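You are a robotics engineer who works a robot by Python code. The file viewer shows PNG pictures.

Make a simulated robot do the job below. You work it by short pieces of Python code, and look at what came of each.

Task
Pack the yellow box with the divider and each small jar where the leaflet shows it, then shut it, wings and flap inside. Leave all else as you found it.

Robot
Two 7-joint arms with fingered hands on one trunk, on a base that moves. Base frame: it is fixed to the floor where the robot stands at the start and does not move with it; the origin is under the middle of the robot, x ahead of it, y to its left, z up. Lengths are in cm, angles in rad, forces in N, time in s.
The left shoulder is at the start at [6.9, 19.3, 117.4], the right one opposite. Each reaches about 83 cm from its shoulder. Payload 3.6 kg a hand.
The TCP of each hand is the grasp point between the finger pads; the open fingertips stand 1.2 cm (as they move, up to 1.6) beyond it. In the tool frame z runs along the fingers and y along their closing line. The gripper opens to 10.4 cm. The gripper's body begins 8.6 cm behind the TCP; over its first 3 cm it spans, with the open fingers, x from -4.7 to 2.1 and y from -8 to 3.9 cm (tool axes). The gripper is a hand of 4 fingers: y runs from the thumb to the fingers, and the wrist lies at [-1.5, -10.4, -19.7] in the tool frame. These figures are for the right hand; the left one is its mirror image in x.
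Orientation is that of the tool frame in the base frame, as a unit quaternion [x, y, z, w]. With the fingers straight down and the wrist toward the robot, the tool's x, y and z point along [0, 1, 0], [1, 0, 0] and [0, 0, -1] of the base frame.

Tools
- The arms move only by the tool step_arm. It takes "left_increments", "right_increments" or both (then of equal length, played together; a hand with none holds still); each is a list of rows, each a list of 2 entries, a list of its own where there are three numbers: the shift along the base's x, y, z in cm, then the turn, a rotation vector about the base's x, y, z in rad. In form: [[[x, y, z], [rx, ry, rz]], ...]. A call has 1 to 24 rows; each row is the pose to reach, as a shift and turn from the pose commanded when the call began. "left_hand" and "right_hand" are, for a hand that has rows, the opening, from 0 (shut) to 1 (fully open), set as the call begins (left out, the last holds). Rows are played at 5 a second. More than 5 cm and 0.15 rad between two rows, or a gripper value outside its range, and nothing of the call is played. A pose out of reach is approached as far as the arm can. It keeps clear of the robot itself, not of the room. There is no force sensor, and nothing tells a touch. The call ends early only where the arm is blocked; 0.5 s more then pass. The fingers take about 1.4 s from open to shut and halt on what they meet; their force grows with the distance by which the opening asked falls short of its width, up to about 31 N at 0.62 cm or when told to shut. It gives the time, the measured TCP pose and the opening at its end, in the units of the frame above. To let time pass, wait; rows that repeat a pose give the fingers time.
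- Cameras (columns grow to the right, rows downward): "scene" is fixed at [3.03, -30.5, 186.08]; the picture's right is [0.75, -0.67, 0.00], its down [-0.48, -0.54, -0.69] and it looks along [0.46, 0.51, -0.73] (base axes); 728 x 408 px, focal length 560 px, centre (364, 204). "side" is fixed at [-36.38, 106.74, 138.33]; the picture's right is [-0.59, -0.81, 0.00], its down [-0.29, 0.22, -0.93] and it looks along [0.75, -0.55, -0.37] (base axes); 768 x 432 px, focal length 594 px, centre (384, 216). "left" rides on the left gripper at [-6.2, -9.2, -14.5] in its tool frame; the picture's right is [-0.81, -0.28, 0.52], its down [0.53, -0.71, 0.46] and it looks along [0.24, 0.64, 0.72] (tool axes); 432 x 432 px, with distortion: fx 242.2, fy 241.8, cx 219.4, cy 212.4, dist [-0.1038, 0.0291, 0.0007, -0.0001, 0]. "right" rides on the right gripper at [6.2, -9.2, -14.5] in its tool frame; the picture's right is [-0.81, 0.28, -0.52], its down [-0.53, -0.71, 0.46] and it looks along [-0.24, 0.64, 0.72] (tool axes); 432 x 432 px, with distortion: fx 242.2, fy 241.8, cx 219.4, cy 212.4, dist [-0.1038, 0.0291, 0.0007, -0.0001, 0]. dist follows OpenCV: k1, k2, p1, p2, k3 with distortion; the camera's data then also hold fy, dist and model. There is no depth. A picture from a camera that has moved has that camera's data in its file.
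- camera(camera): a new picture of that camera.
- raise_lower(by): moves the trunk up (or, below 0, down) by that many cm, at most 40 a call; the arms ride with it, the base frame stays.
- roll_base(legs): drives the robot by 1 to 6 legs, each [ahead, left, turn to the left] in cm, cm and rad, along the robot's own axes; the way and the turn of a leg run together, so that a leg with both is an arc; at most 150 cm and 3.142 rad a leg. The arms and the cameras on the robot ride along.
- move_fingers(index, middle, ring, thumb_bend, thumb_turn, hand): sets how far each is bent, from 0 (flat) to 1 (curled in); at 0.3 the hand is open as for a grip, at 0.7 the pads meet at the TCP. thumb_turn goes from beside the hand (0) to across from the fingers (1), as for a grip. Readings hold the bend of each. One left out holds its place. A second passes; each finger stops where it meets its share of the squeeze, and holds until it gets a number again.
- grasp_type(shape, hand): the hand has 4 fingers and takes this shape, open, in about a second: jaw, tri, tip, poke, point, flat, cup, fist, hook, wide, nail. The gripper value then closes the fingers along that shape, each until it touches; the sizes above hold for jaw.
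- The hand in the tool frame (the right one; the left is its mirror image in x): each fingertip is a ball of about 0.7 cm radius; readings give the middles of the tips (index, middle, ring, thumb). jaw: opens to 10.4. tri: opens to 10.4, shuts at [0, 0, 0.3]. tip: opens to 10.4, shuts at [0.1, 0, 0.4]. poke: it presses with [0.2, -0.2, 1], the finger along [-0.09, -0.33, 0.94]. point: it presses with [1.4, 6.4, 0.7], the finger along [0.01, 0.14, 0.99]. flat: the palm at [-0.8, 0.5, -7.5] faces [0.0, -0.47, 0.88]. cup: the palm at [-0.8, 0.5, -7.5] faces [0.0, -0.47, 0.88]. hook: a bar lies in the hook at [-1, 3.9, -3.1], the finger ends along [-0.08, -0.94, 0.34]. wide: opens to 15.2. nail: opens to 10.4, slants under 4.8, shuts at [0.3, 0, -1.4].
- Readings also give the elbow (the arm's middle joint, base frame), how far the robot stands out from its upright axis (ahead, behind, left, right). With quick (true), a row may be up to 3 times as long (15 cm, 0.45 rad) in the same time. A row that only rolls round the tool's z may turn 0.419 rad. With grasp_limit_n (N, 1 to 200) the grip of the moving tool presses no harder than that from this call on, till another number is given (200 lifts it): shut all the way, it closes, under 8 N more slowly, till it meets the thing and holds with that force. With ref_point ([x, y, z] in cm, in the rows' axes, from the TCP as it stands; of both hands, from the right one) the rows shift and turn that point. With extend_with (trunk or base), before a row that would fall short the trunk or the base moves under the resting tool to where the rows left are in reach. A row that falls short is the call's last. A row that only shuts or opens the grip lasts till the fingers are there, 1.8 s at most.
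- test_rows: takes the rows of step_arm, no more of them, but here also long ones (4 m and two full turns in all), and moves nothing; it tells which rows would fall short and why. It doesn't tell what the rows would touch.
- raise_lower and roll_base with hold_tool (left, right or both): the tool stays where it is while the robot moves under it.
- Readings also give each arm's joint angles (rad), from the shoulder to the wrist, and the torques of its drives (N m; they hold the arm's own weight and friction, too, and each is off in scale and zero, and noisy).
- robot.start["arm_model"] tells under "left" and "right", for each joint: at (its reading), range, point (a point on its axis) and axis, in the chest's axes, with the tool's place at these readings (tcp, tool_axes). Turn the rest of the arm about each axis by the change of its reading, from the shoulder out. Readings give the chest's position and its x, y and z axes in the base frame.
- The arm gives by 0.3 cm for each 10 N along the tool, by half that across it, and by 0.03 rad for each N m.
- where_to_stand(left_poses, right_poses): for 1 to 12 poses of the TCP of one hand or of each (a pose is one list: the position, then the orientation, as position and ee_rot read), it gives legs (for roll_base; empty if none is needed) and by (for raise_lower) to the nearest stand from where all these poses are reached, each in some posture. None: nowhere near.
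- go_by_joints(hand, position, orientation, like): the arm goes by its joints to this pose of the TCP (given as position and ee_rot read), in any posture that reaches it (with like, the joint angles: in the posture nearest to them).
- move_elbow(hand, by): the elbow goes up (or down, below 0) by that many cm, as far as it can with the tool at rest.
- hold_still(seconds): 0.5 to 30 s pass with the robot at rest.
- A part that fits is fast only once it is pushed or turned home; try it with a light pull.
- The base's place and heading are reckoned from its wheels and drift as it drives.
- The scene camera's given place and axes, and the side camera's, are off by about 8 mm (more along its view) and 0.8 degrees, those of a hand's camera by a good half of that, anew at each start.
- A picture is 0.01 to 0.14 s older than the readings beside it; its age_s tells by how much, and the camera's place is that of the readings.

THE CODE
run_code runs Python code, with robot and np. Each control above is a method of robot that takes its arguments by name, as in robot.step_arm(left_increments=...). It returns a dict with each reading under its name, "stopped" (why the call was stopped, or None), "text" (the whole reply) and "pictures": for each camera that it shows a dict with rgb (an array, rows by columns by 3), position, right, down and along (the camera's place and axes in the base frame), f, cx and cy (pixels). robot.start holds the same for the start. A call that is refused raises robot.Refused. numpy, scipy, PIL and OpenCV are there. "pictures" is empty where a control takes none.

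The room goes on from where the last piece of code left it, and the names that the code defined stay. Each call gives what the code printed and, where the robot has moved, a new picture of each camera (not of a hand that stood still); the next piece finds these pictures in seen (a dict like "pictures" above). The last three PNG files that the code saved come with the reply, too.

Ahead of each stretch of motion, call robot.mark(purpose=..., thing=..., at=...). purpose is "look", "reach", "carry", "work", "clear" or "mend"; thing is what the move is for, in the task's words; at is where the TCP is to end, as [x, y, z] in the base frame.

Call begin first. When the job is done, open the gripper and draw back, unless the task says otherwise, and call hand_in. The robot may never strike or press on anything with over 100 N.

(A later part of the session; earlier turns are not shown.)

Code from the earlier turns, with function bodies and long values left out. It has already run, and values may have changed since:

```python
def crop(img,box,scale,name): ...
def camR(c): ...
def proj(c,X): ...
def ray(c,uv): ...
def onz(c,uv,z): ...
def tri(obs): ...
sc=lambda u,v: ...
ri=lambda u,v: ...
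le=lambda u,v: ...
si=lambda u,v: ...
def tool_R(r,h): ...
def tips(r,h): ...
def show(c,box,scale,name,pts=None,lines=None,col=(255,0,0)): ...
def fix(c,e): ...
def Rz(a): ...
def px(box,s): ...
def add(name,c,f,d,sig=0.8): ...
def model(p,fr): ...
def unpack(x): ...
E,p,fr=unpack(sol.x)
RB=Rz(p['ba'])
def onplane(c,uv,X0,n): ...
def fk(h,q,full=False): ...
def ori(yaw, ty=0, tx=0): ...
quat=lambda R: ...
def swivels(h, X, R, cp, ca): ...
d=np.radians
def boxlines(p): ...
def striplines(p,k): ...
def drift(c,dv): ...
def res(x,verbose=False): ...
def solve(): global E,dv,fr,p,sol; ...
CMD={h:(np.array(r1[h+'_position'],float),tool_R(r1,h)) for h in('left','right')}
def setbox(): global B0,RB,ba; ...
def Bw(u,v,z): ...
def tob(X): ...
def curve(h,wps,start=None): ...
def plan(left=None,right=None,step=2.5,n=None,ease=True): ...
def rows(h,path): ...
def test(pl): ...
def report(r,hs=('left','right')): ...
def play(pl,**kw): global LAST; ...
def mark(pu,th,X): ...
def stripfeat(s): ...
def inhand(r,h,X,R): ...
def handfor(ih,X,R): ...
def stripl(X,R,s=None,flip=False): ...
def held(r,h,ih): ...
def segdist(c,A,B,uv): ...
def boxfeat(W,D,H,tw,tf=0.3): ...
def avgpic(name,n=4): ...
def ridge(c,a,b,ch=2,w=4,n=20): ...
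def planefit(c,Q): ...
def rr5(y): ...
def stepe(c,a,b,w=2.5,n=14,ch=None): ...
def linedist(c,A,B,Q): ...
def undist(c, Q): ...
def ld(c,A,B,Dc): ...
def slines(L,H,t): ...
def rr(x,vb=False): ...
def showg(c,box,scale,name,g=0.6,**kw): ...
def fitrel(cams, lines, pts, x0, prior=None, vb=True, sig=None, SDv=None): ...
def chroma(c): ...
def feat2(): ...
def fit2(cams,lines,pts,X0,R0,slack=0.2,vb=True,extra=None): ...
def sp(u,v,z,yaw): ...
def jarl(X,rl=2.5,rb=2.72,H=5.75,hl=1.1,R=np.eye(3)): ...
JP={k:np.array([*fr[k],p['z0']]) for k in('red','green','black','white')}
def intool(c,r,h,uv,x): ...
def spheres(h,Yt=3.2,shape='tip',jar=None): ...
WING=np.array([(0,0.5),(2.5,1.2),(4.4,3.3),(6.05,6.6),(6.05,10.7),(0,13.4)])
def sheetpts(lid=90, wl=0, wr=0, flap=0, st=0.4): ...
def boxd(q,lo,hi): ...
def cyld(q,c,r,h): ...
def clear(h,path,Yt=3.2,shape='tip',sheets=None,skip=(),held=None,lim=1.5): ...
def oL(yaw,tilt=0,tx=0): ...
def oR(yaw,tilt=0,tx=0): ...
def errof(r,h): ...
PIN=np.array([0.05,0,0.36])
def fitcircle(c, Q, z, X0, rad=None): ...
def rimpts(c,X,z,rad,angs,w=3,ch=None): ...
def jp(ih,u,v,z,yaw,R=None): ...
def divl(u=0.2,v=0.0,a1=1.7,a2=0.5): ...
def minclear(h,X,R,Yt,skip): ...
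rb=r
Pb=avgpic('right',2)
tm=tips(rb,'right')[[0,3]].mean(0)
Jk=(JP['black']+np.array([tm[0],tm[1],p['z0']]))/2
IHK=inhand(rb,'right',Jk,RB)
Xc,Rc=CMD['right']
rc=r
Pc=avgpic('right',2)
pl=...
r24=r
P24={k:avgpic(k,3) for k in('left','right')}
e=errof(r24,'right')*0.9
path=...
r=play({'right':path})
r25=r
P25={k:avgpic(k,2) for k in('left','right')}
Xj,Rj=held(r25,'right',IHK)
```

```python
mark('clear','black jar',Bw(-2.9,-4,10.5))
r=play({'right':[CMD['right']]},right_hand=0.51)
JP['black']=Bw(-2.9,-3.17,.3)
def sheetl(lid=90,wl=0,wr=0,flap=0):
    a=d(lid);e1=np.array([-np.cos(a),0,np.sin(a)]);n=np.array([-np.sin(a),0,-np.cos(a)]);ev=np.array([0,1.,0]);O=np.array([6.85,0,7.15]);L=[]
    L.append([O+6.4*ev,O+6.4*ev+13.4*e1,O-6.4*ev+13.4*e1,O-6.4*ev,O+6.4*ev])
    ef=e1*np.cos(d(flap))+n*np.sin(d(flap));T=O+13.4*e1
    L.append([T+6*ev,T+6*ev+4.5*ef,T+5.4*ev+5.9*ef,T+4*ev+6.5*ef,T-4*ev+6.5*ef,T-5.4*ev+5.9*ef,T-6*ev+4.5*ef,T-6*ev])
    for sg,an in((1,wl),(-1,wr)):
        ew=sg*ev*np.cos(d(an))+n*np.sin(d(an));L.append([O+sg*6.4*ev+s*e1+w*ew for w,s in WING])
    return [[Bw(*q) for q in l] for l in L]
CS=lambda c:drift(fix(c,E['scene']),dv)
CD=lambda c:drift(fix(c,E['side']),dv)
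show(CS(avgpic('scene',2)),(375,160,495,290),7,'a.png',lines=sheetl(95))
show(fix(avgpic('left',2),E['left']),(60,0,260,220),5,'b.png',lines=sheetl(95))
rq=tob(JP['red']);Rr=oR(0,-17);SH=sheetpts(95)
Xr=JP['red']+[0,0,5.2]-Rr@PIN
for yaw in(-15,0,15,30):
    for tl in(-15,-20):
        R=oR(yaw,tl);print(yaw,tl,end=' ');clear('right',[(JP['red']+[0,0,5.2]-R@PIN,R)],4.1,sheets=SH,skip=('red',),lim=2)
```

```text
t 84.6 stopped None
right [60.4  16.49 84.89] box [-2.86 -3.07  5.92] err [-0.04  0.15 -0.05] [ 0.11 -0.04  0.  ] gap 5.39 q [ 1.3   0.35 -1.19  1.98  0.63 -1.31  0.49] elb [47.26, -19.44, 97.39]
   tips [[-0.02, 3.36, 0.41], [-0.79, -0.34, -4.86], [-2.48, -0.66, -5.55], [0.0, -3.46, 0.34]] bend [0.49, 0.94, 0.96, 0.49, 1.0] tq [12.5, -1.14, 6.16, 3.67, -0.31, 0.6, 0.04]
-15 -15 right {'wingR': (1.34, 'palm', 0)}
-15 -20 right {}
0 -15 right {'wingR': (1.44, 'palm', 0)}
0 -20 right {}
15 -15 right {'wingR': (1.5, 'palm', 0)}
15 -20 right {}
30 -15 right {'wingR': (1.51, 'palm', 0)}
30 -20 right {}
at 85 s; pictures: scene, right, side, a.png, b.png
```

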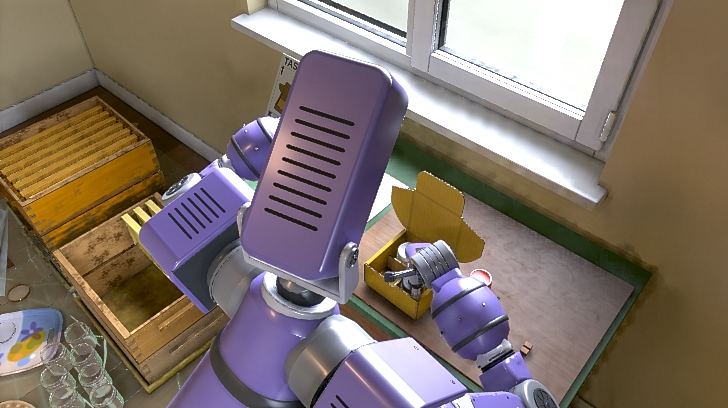

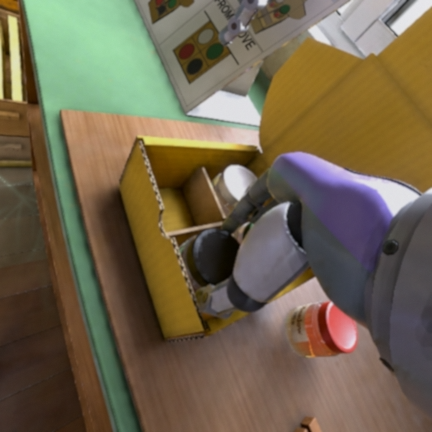

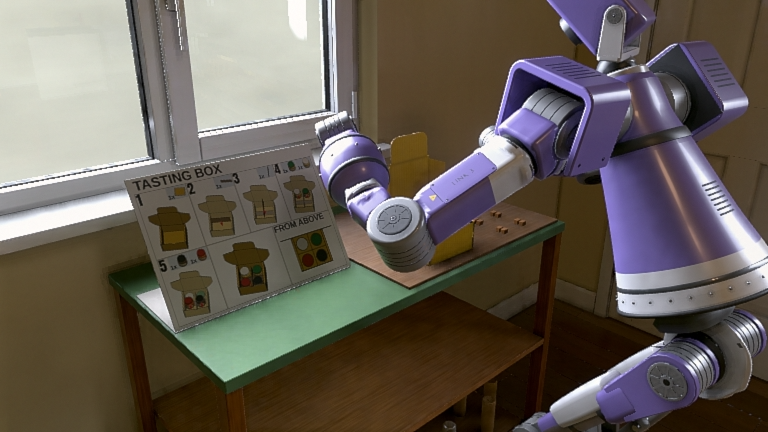

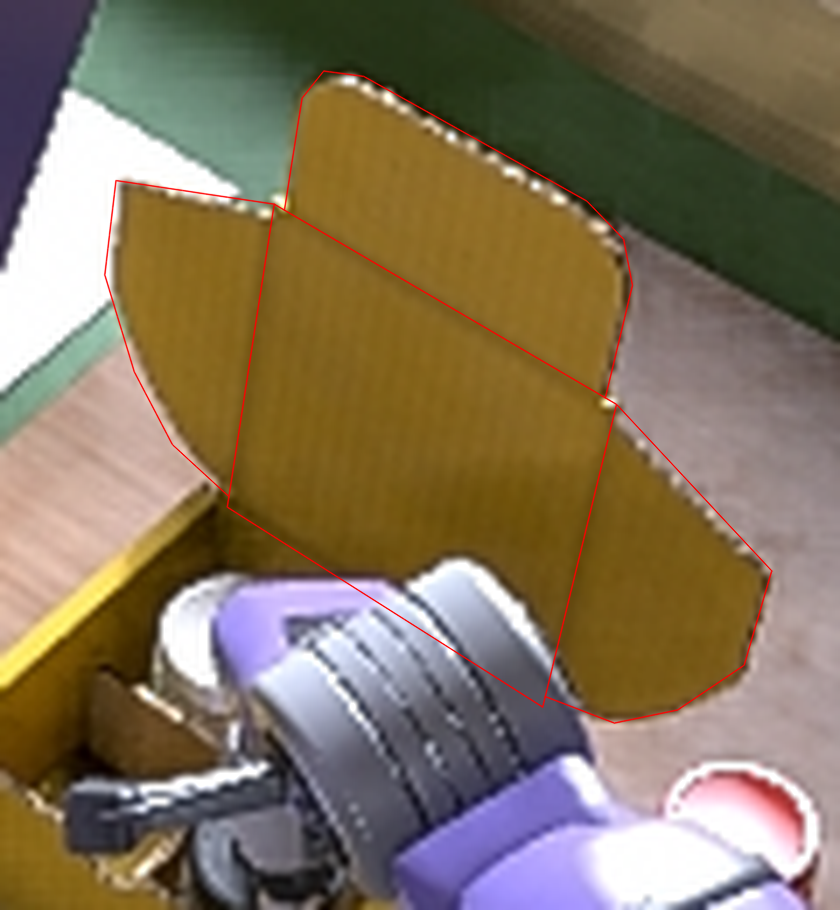

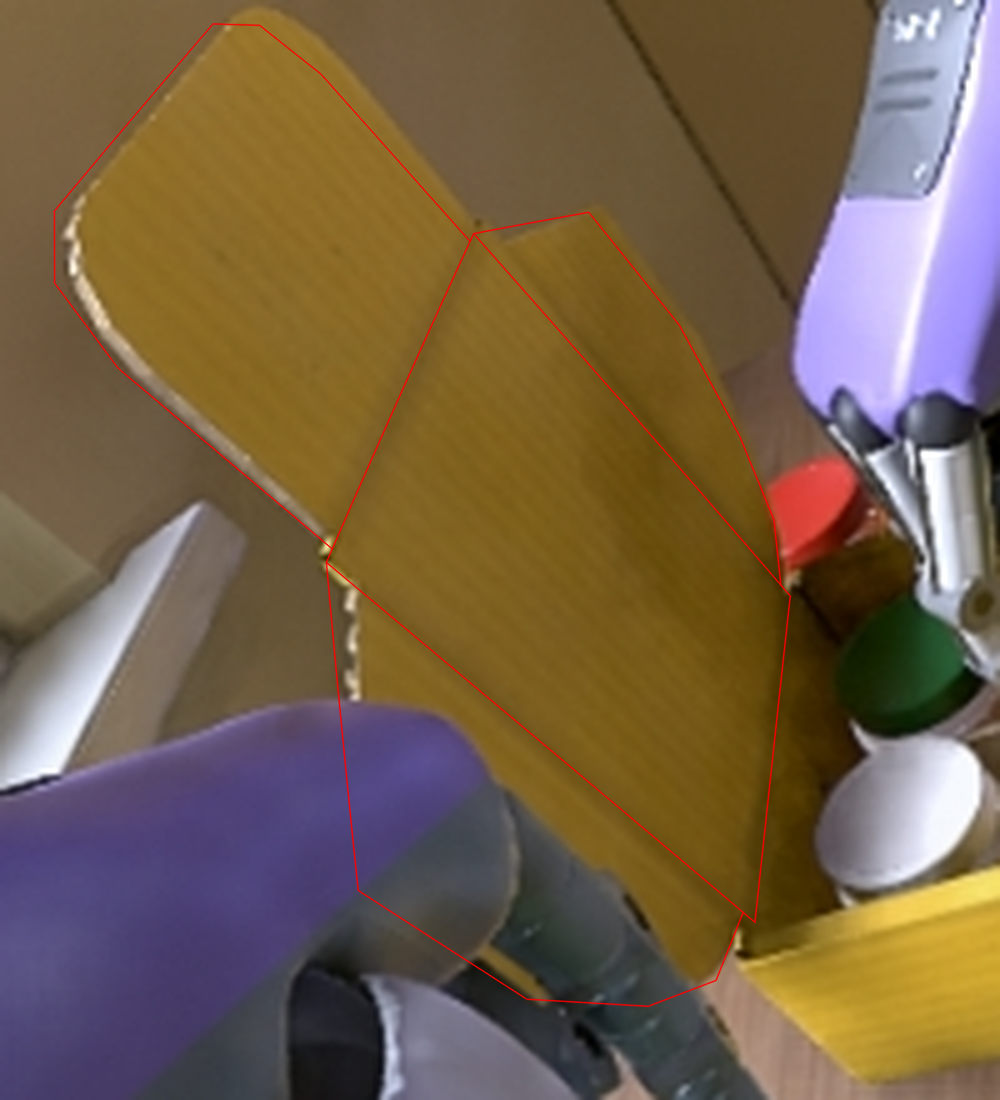

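```python
import inspect
print(tob(CMD['right'][0]), tob(CMD['left'][0]))
print(Xr, tob(Xr))
```

```text
[-2.83 -3.22  5.97] [ 1.  19.  13.5]
[72.23  7.42 84.5 ] [  7.87 -13.42   5.53]
at 85 s; pictures: none, as the robot has not moved
```

```python
cs=CS(avgpic('scene'));cd=CD(avgpic('side'));cl=fix(avgpic('left'),E['left'])
print(proj(cs,np.array([Bw(0,0,7)])),proj(cd,np.array([Bw(0,0,7)])))
show(cs,(330,60,570,260),4,'a.png')
show(cd,(300,120,540,320),4,'b.png')
show(cl,(0,0,432,432),2.2,'c.png')
```

```text
[[410.92 264.66]] [[432.07 220.8 ]]
at 85 s; pictures: a.png, b.png, c.png
```

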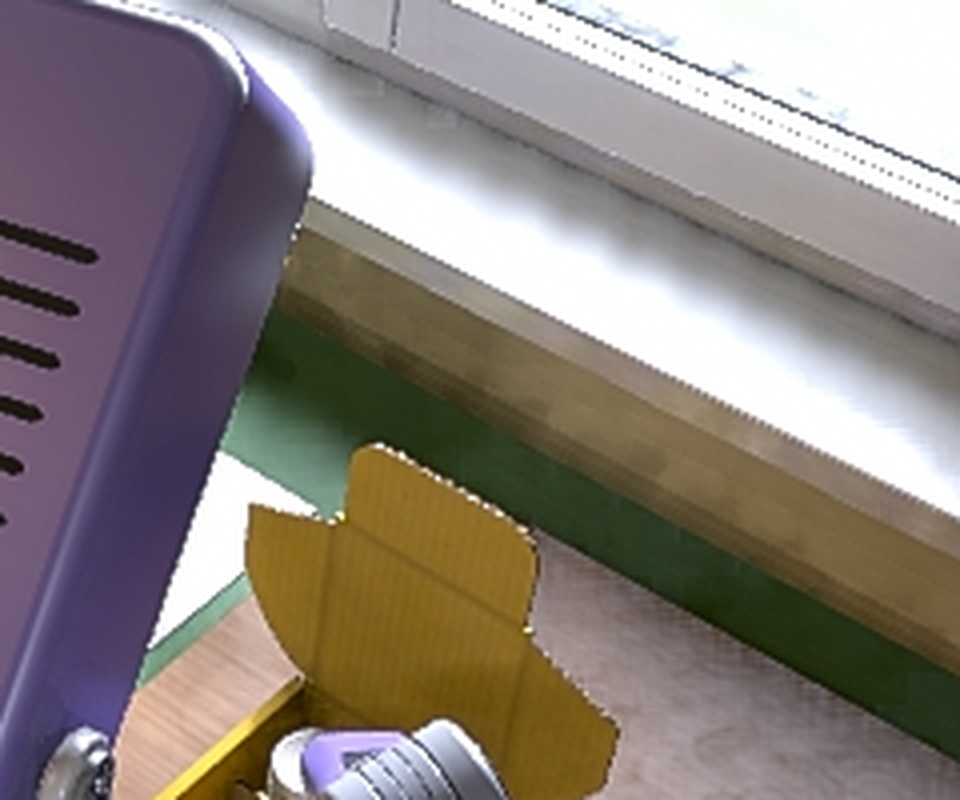

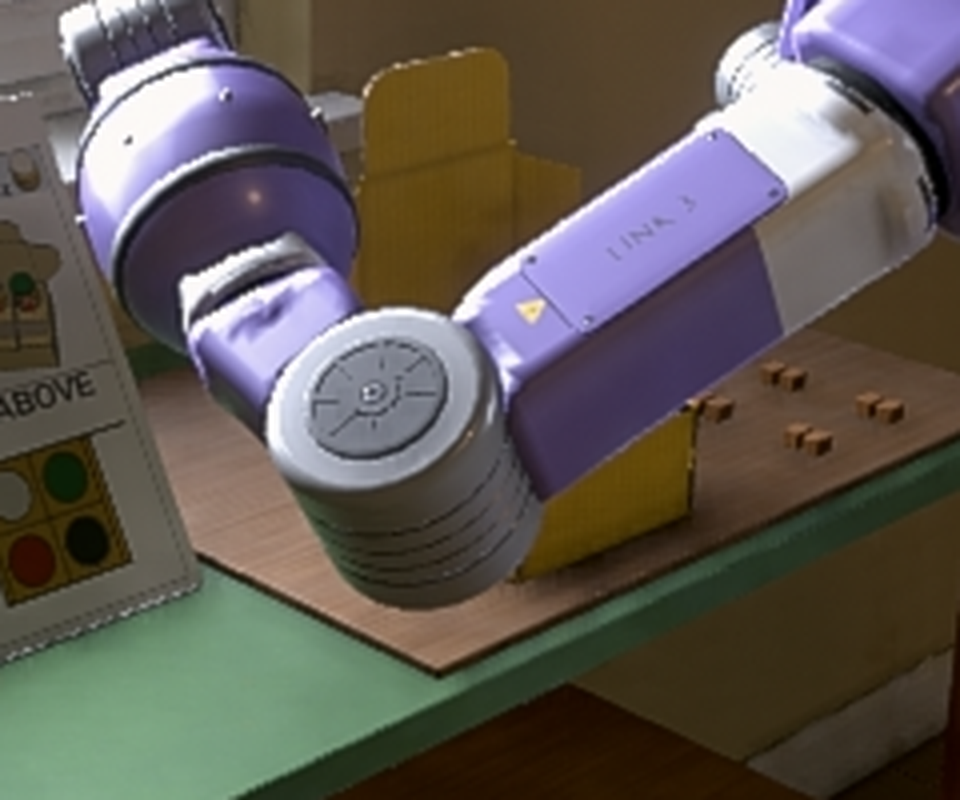

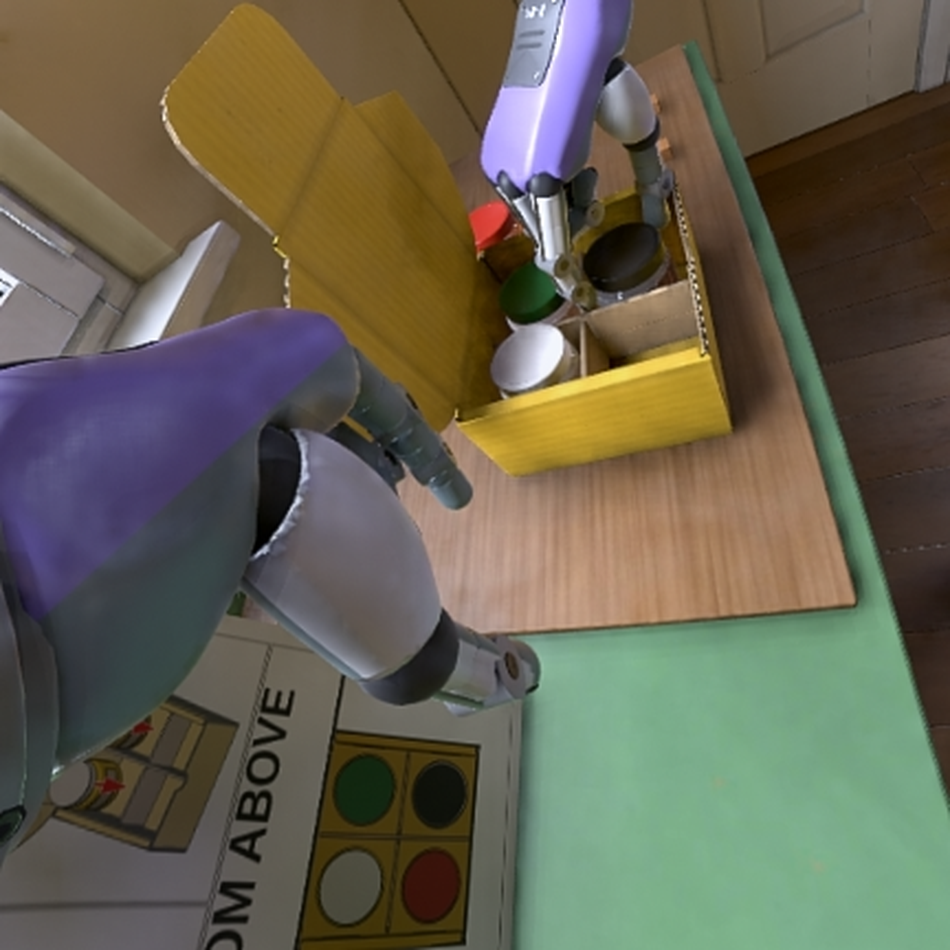

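```python
R0=CMD['right'][1]
p1=plan(right=[(Bw(-2.83,-3.22,8.2),R0),(Bw(-2.8,-3.4,10.6),R0)],n=3,ease=False)['right']
sv=CMD['right'];CMD['right']=p1[-1]
Hov=Bw(7.87,-15.0,9.3)
p2=plan(right=[(Bw(-1.5,-8,12.5),oR(32,-5)),(Bw(3,-15.5,12.0),oR(12,-14)),(Hov,Rr)],step=2.8)['right']
CMD['right']=sv
print(len(p1),len(p2))
clear('right',p1,Yt=3.45,sheets=SH,skip=('black',))
clear('right',p2,Yt=4.2,sheets=SH,lim=2.5)
clear('right',[(Hov+(Xr-Hov)*t,Rr) for t in np.linspace(0,1,6)],Yt=4.2,sheets=SH,lim=2.5)
test({'right':p1+p2})
print({k:tob(v) for k,v in JP.items()})
```

```text
3 9
right {'wallR': (0.21, 'ttip', 0), 'wallF': (0.35, 'ttip', 0), 'green': (1.41, 'itip', 0)}
right {'wingR': (0.71, 'iDIP', 5)}
right {'wingR': (1.8, 'palm', 5), 'red': (0.85, 'ttip', 5)}
every row is in reach
right fingertips at the last pose, as now bent (base frame): [[75.7, 6.4, 87.9], [72.2, 3.7, 92.6], [72.1, 1.9, 92.9], [68.9, 5.6, 88.0]]
{'red': array([  7.87, -13.26,   0.  ]), 'green': array([ 3.3, -3.1,  0.3]), 'black': array([-2.9 , -3.17,  0.3 ]), 'white': array([3.55, 3.35, 0.3 ])}
at 85 s; pictures: scene, side
```

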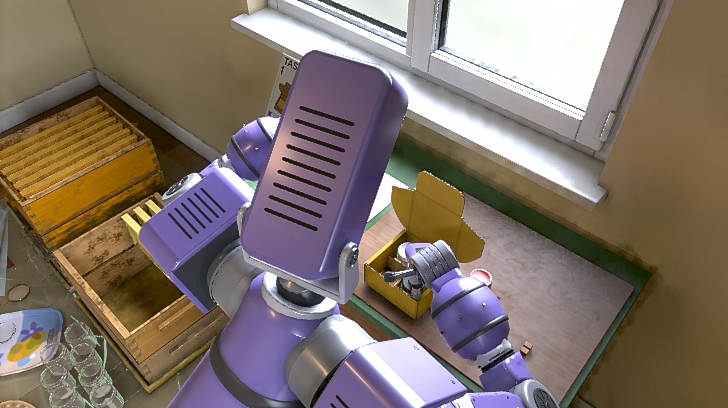

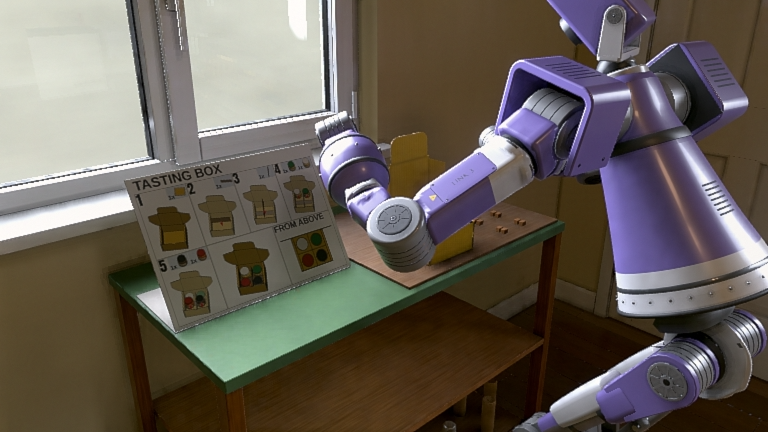

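```python
sv=CMD['right'];CMD['right']=p1[-1]
p2=plan(right=[(Bw(-2.0,-8.5,12.0),oR(32,-5)),(Bw(2.2,-16.0,11.2),oR(12,-14)),(Hov,Rr)],step=2.8)['right']
CMD['right']=sv
clear('right',p2,Yt=4.2,sheets=SH,lim=2.5)
mark('clear','black jar',p1[-1][0])
r=play({'right':p1})
mark('reach','red jar',Xr)
r=play({'right':p2},right_hand=0.66)
cr=fix(avgpic('right'),E['right']);cl=fix(avgpic('left'),E['left'])
show(cr,(0,0,432,432),2.2,'a.png',lines=jarl(JP['red'],2.5,2.7,5.85,1.0)[:1]+sheetl(95))
show(cl,(160,50,360,250),4.5,'b.png',lines=jarl(JP['red'],2.5,2.7,5.85,1.0)[:1])
```

```text
right {'wingR': (1.74, 'iDIP', 5)}
t 85.6 stopped None
right [60.34 16.28 89.58] box [-2.94 -3.27 10.61] err [-0.15  0.11  0.01] [ 0.11 -0.04  0.  ] gap 5.39 q [ 1.37  0.34 -1.13  2.04  0.71 -1.42  0.52] elb [48.9, -19.39, 99.2]
   tips [[-0.02, 3.36, 0.41], [-0.79, -0.34, -4.86], [-2.48, -0.66, -5.55], [0.0, -3.46, 0.34]] bend [0.49, 0.93, 0.95, 0.49, 1.0] tq [13.08, -1.09, 5.97, 2.67, -0.28, 0.56, 0.03]
t 88.0 stopped None
right [72.38  5.88 88.37] box [  7.85 -14.96   9.4 ] err [-0.02  0.03  0.1 ] [-0.22  0.03 -0.15] gap 6.92 q [ 1.24  0.49 -0.86  1.86  0.6  -1.32  0.95] elb [45.58, -24.13, 98.15]
   tips [[0.01, 4.21, 0.34], [-0.79, -0.34, -4.86], [-2.48, -0.66, -5.55], [0.08, -4.25, 0.26]] bend [0.43, 0.93, 0.95, 0.44, 1.0] tq [13.61, 2.2, 6.0, 3.78, -0.43, 0.74, 0.13]
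at 88 s; pictures: scene, right, side, a.png, b.png
```

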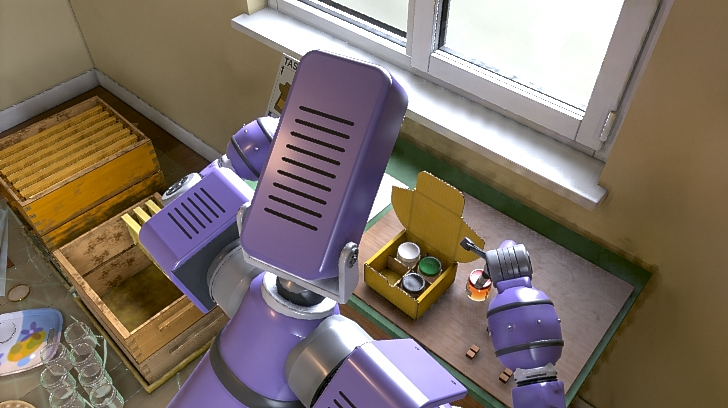

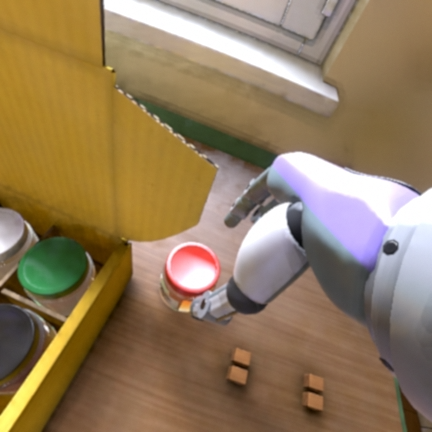

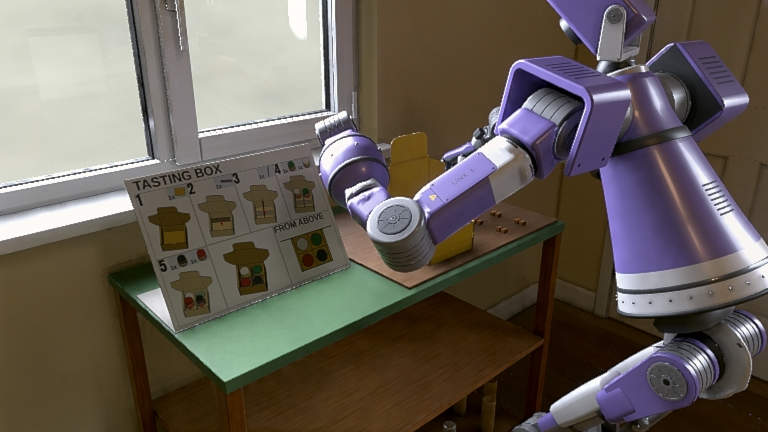

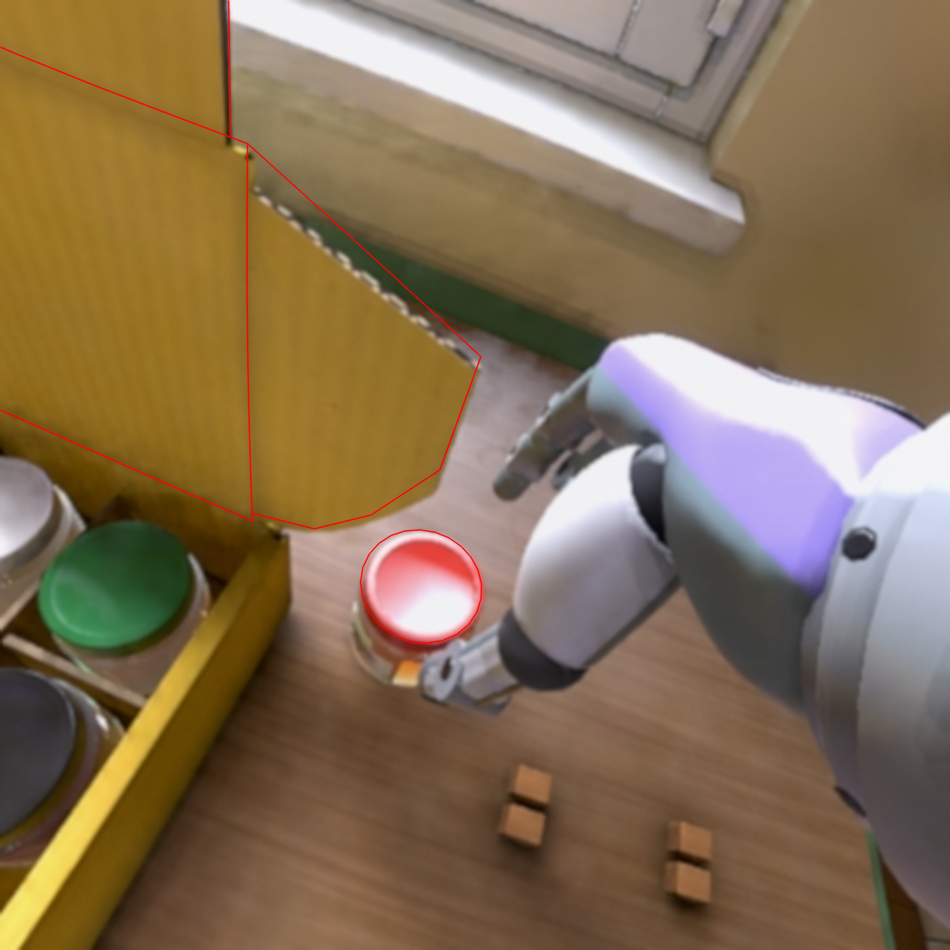

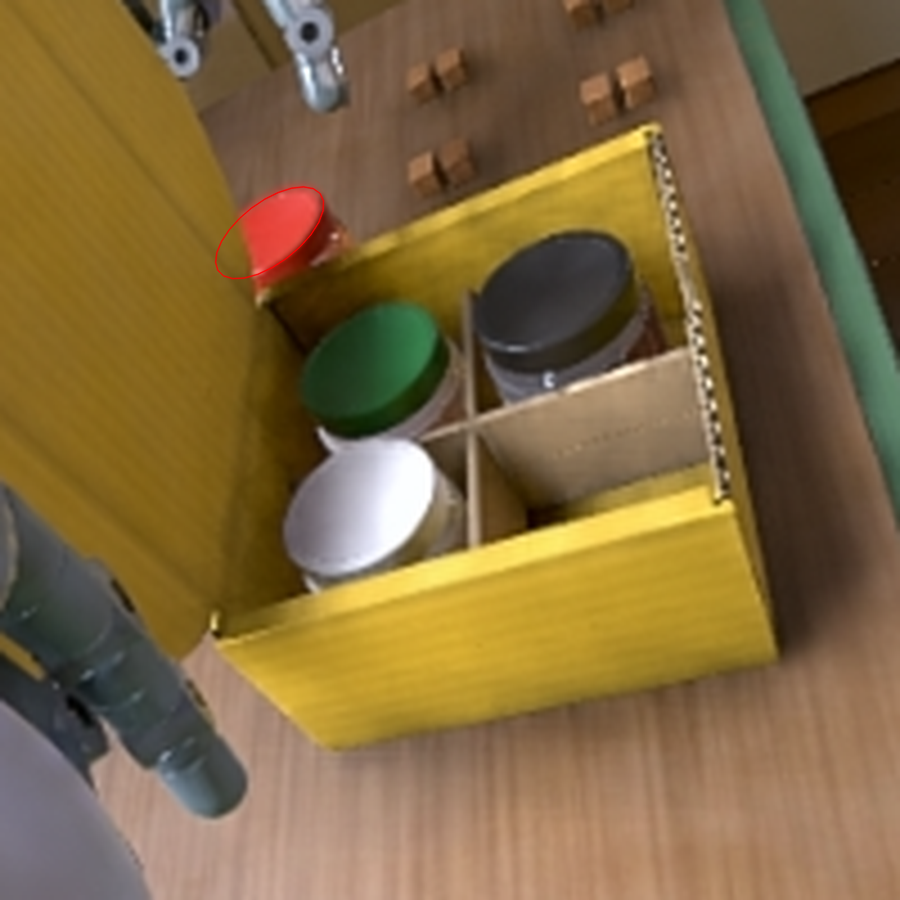

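```python
mark('reach','red jar',Xr)
Xg=Xr+np.array([0,0,-0.03])
r=play(plan(right=[(Bw(7.87,-13.9,7.6),Rr),(Xg,Rr)],n=4))
R_=tool_R(r,'right');P_=np.array(r['right_position'])+R_@PIN
print('pinch',tob(P_))
if tob(P_)[2]<5.33 and np.linalg.norm(tob(P_)[:2]-tob(JP['red'])[:2])<0.35:
    r=play({'right':[CMD['right']]},right_hand=0,grasp_limit_n=14)
    ihr=inhand(r,'right',JP['red'],RB)
    if 4.0<r['right_finger_gap']<4.7:
        mark('carry','red jar',Bw(-2.85,3.1,5.9))
        r=play(plan(right=[(Xg+RB@[0,-0.8,2.0],Rr)],n=3))
cr=fix(avgpic('right'),E['right']);cl=fix(avgpic('left'),E['left'])
Xj,Rj=held(r,'right',ihr);print(tob(Xj))
show(cr,(100,180,300,380),4.5,'a.png',lines=jarl(Xj,2.5,2.7,5.85,1.0,Rj))
show(cl,(160,50,360,250),4.5,'b.png',lines=jarl(Xj,2.5,2.7,5.85,1.0,Rj)[:2])
```

```text
t 89.1 stopped None
right [72.21  7.41 84.4 ] box [  7.85 -13.42   5.43] err [-0.02 -0.01 -0.07] [-0.14 -0.07 -0.01] gap 6.92 q [ 1.19  0.45 -0.9   1.8   0.52 -1.25  0.96] elb [45.04, -22.79, 96.47]
   tips [[0.01, 4.21, 0.34], [-0.79, -0.34, -4.86], [-2.48, -0.66, -5.55], [0.08, -4.25, 0.26]] bend [0.43, 0.93, 0.95, 0.44, 1.0] tq [13.34, 1.38, 5.7, 3.77, -0.44, 0.66, 0.0]
pinch [  7.86 -13.27   5.1 ]
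t 91.0 stopped None
right [72.23  7.41 84.37] box [  7.87 -13.43   5.4 ] err [ 0.   -0.01 -0.1 ] [-0.38 -0.01  0.01] gap 4.39 q [ 1.19  0.45 -0.9   1.8   0.52 -1.25  0.96] elb [45.04, -22.79, 96.47]
   tips [[-0.05, 2.88, 0.4], [-0.76, -0.34, -5.19], [-2.53, -0.69, -6.08], [0.04, -3.02, 0.23]] bend [0.52, 0.96, 0.98, 0.54, 1.0] tq [13.44, 0.85, 5.89, 4.05, -0.24, 0.6, 0.01]
t 92.0 stopped None
right [72.41  6.73 86.56] box [  7.98 -14.12   7.59] err [0.09 0.11 0.09] [-0.31  0.1  -0.14] gap 4.28 q [ 1.21  0.46 -0.88  1.83  0.55 -1.29  0.95] elb [44.99, -23.28, 97.15]
   tips [[-0.05, 2.88, 0.4], [-0.73, -0.25, -5.84], [-2.64, -0.48, -6.63], [0.04, -3.02, 0.23]] bend [0.53, 1.0, 1.0, 0.54, 1.0] tq [14.9, 1.06, 6.18, 4.45, -0.41, 0.89, 0.06]
[  7.97 -13.95   2.19]
at 92 s; pictures: scene, right, side, a.png, b.png
```

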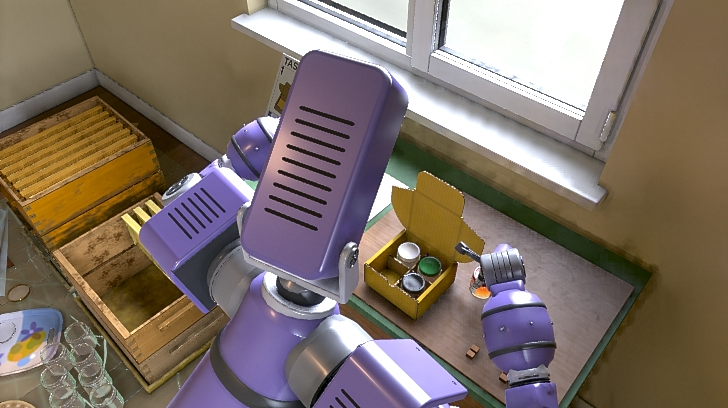

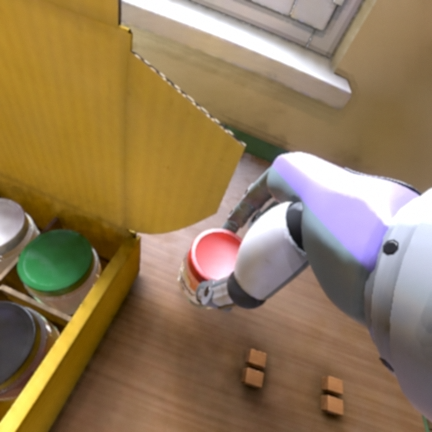

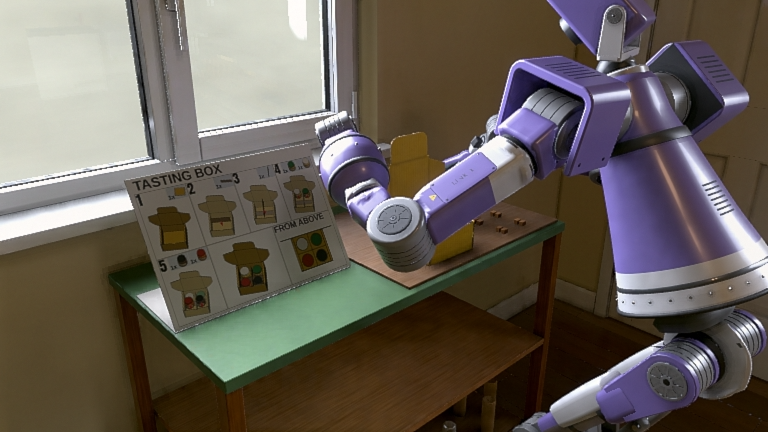

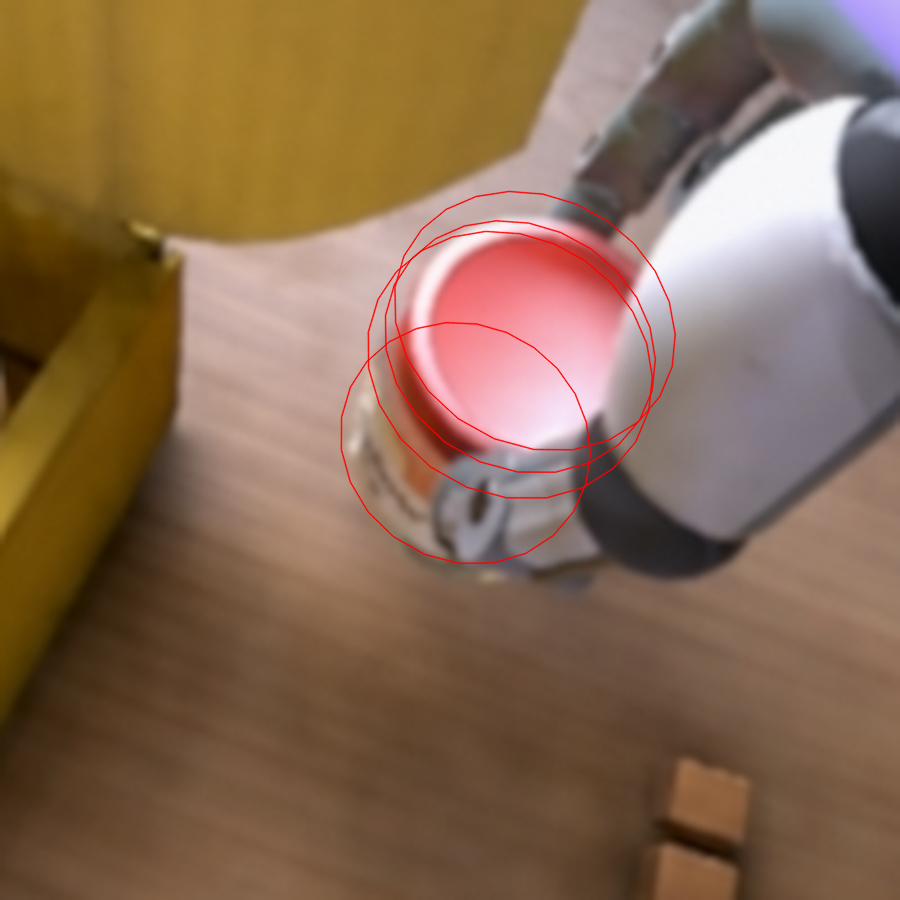

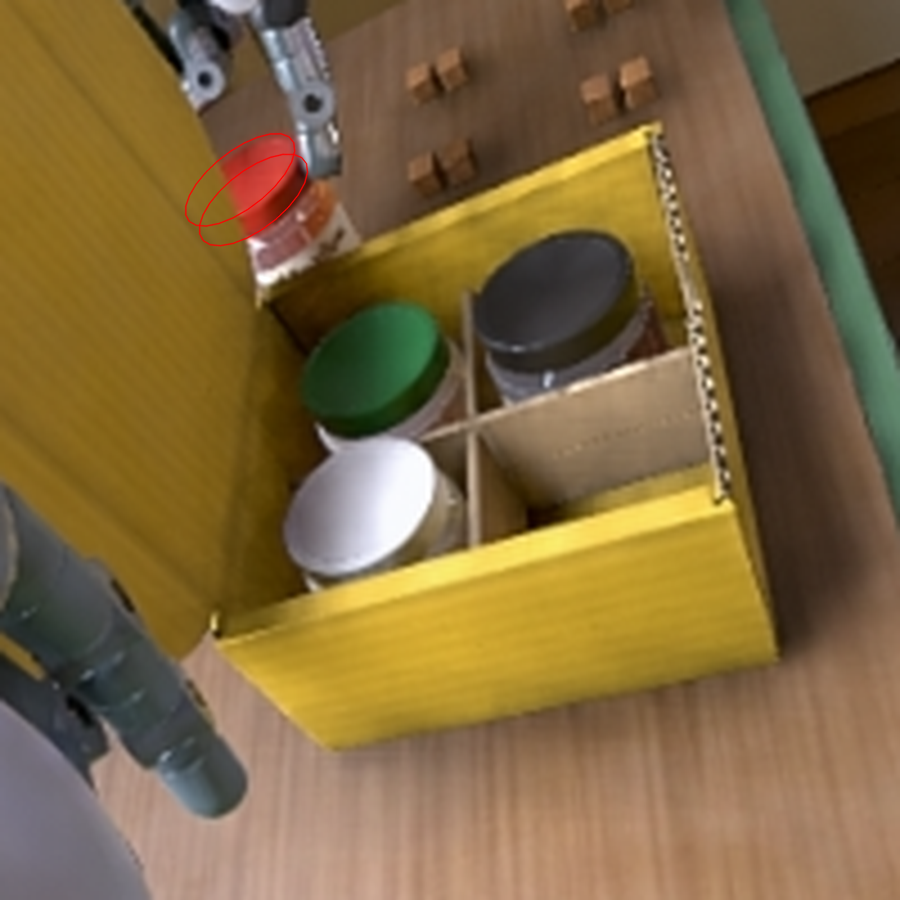

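```python
cr=fix(avgpic('right',6),E['right']);cl=fix(avgpic('left',6),E['left'])
show(cr,(165,210,265,320),9,'a.png',lines=jarl(Xj,2.5,2.7,5.85,1.0,Rj)[:1],col=(0,0,255))
show(cl,(190,55,260,125),13,'b.png',lines=jarl(Xj,2.5,2.7,5.85,1.0,Rj),col=(0,0,255))
cs=CS(avgpic('scene'));show(cs,(450,250,520,320),13,'c.png',lines=jarl(Xj,2.5,2.7,5.85,1.0,Rj),col=(0,0,255))
print(cr['position'],tob(cr['position']),tob(np.array(r['right_position'])+tool_R(r,'right')@[6.2,-9.2,-14.5]))
```

```text
[ 62.2    7.28 102.9 ] [ -2.11 -12.43  23.93] [ -1.18 -12.33  23.28]
at 92 s; pictures: a.png, b.png, c.png
```

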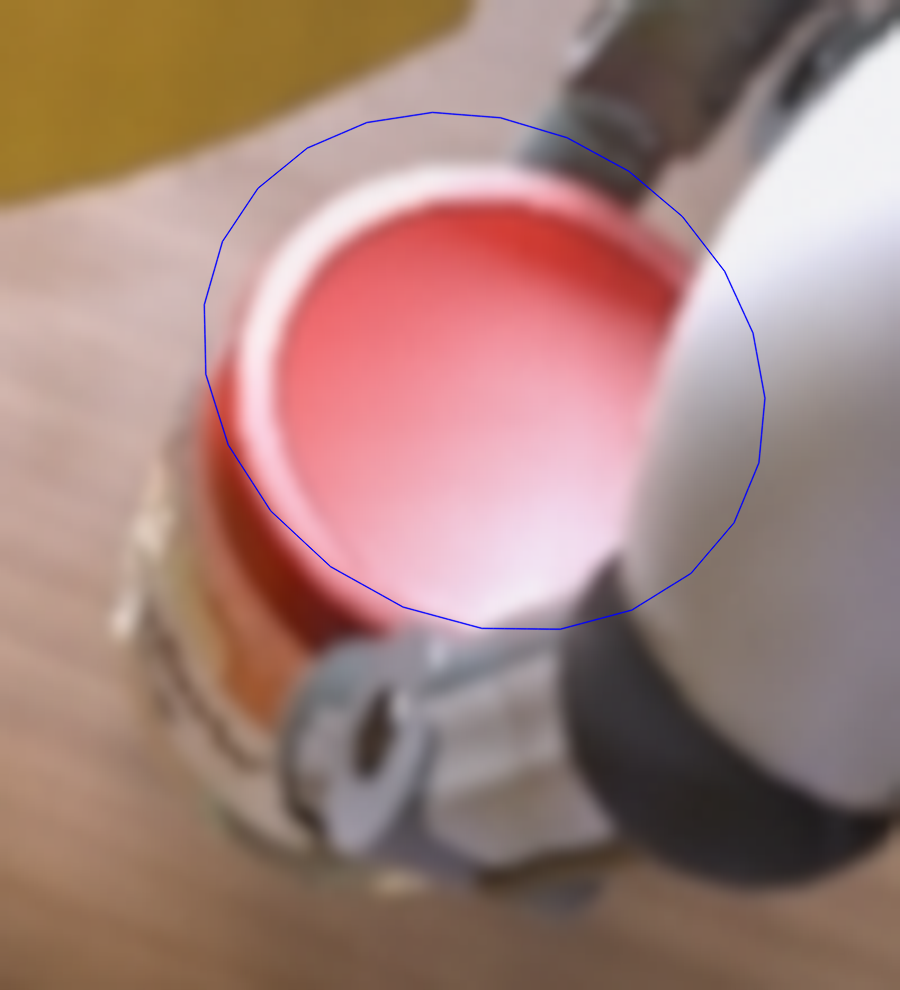

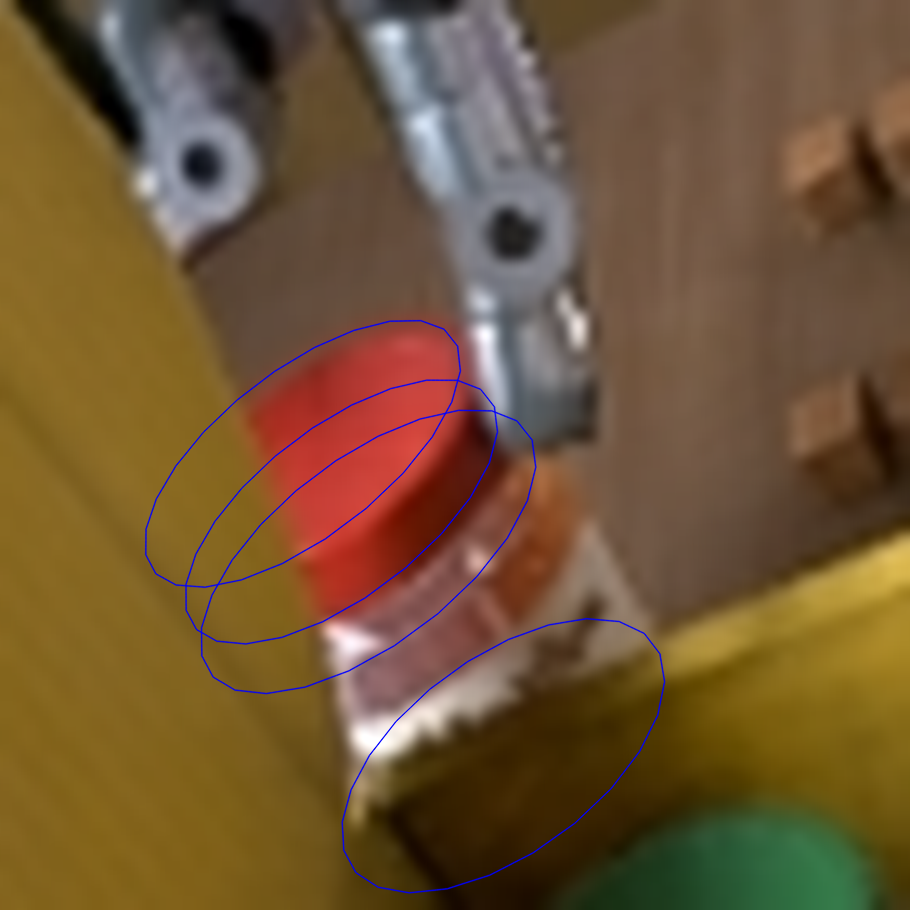

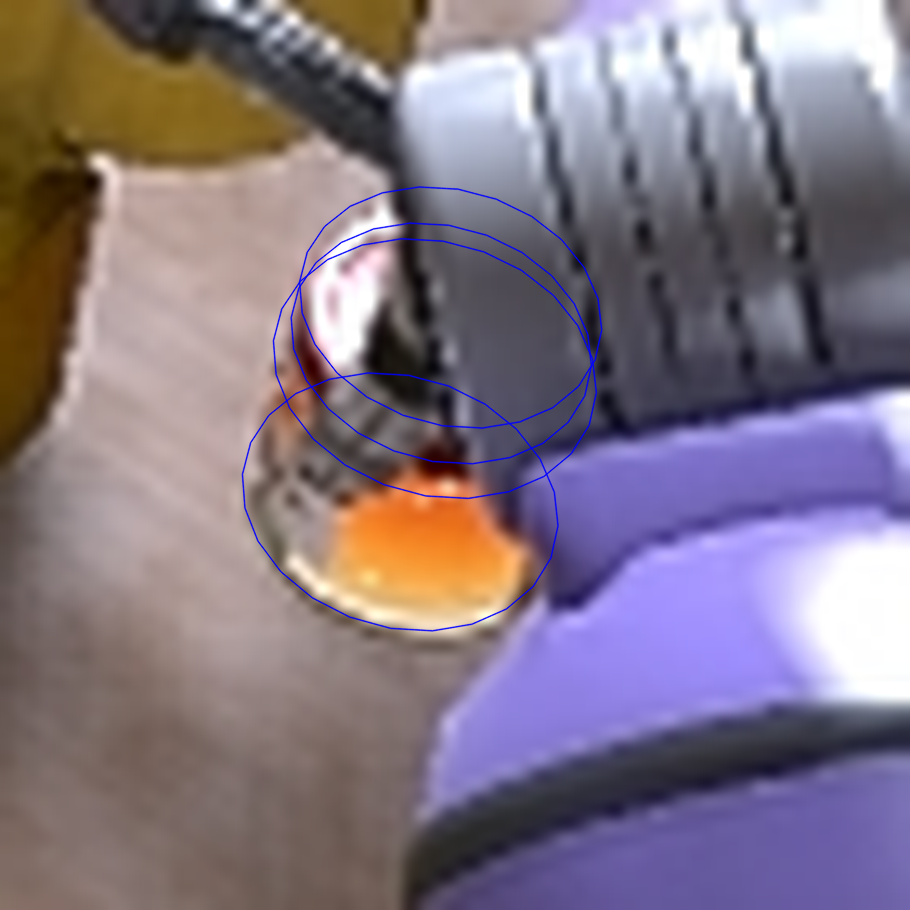

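```python
path=[jp(ihr,4.5,-14.7,3.6,5),jp(ihr,0,-13.8,7.9,18),jp(ihr,-2.7,-6,9.0,35),jp(ihr,-2.9,2.3,8.5,45),jp(ihr,-2.9,3.1,5.7,45)]
pl=plan(right=path,step=2.3)
JP.pop('red',None)
print(len(pl['right']))
clear('right',pl['right'],Yt=2.95,sheets=SH,held=ihr,lim=2)
for yw in (35,40,45,50):
    print(yw);clear('right',[jp(ihr,-2.85,3.1,.35,yw)],Yt=3.45,sheets=SH,lim=2)
test(pl)
```

```text
13
right {'wingR': (1.14, 'iPIP', 2), 'wallR': (1.85, 'jar', 6), 'div': (1.05, 'jar', 12), 'black': (0.98, 'jar', 12), 'wallF': (1.05, 'jar', 12), 'white': (1.16, 'jar', 12), 'wallL': (1.02, 'jar', 12)}
35
right {'wallL': (0.57, 'iDIP', 0), 'wallF': (-0.31, 'tIP', 0), 'div': (-0.13, 'itip', 0), 'black': (1.13, 'tIP', 0), 'white': (0.36, 'iDIP', 0)}
40
right {'wallL': (0.28, 'iDIP', 0), 'wallF': (-0.05, 'tIP', 0), 'div': (-0.06, 'ttip', 0), 'black': (0.82, 'tIP', 0), 'white': (0.65, 'iDIP', 0)}
45
right {'wallL': (0.02, 'iDIP', 0), 'wallF': (0.22, 'tIP', 0), 'div': (-0.19, 'ttip', 0), 'black': (0.54, 'tIP', 0), 'white': (0.96, 'iDIP', 0)}
50
right {'wallL': (-0.22, 'iDIP', 0), 'wallF': (0.52, 'tIP', 0), 'div': (-0.27, 'ttip', 0), 'black': (0.31, 'tIP', 0), 'white': (1.29, 'iDIP', 0)}
every row is in reach
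right fingertips at the last pose, as now bent (base frame): [[61.5, 25.0, 89.7], [61.4, 20.9, 95.4], [62.8, 19.6, 95.7], [57.8, 20.3, 89.8]]
at 92 s; pictures: scene, side
```

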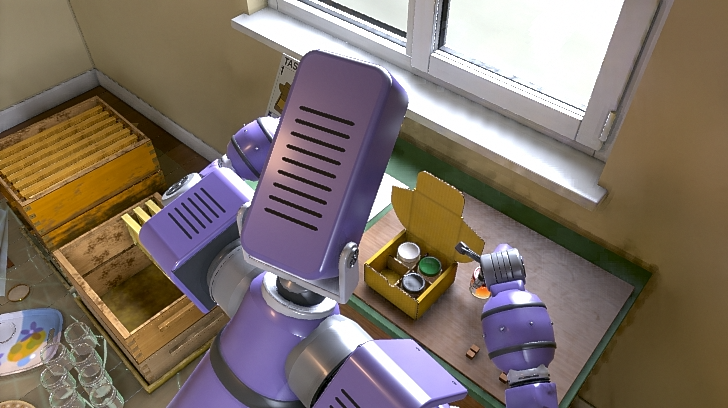

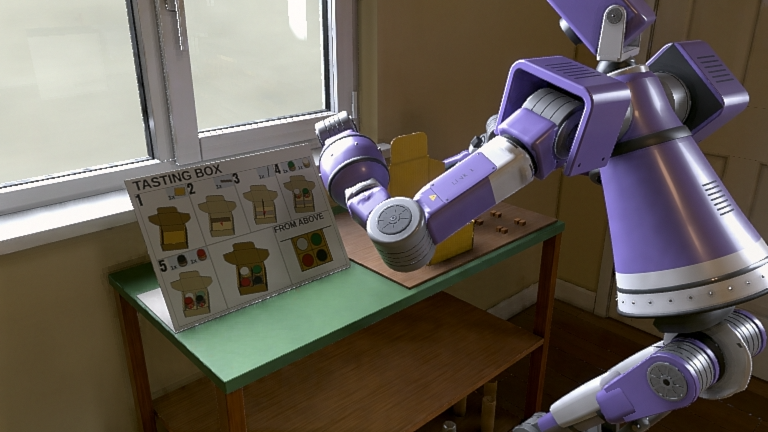

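```python
path=[jp(ihr,4.7,-15.0,3.5,3),jp(ihr,0,-14.0,7.9,17),jp(ihr,-2.7,-6,9.0,34),jp(ihr,-2.9,2.3,8.5,43),jp(ihr,-2.9,3.05,5.7,43)]
pl=plan(right=path,step=2.2)
clear('right',pl['right'],Yt=2.95,sheets=SH,held=ihr,lim=1.6)
mark('carry','red jar',jp(ihr,-2.85,3.05,.35,43)[0])
r=play(pl)
cr=fix(avgpic('right',6),E['right']);cl=fix(avgpic('left',6),E['left']);cs=CS(avgpic('scene'))
Xj,Rj=held(r,'right',ihr);print(tob(Xj))
show(cr,(60,100,360,400),3.2,'a.png',lines=jarl(Xj,2.5,2.7,5.85,1.0,Rj)+divl(.2,0,-1,0),col=(0,0,255))
show(cl,(200,70,350,220),6.3,'b.png',lines=jarl(Xj,2.5,2.7,5.85,1.0,Rj)+divl(.2,0,-1,0),col=(0,0,255))
show(cs,(355,215,465,325),8.5,'c.png',lines=jarl(Xj,2.5,2.7,5.85,1.0,Rj),col=(0,0,255))
```

```text
right {'wingR': (1.47, 'iPIP', 2), 'div': (1.02, 'jar', 13), 'black': (0.92, 'jar', 13), 'wallF': (1.05, 'jar', 13), 'white': (1.16, 'jar', 13), 'wallL': (1.07, 'jar', 13)}
t 95.2 stopped None
right [59.86 22.67 90.1 ] box [-2.7   3.13 11.13] err [0.07 0.21 0.03] [-0.03 -0.2   0.09] gap 4.23 q [ 1.35  0.21 -1.07  1.84  0.88 -1.29  0.54] elb [49.18, -15.3, 98.48]
   tips [[-0.05, 2.88, 0.4], [-0.79, -0.15, -5.91], [-2.47, -0.4, -6.62], [0.0, -3.02, 0.22]] bend [0.52, 1.0, 1.0, 0.55, 1.0] tq [13.99, -2.08, 6.87, 4.45, -0.13, 1.07, 0.1]
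[-2.79  3.24  5.73]
at 95 s; pictures: scene, right, side, a.png, b.png, c.png
```

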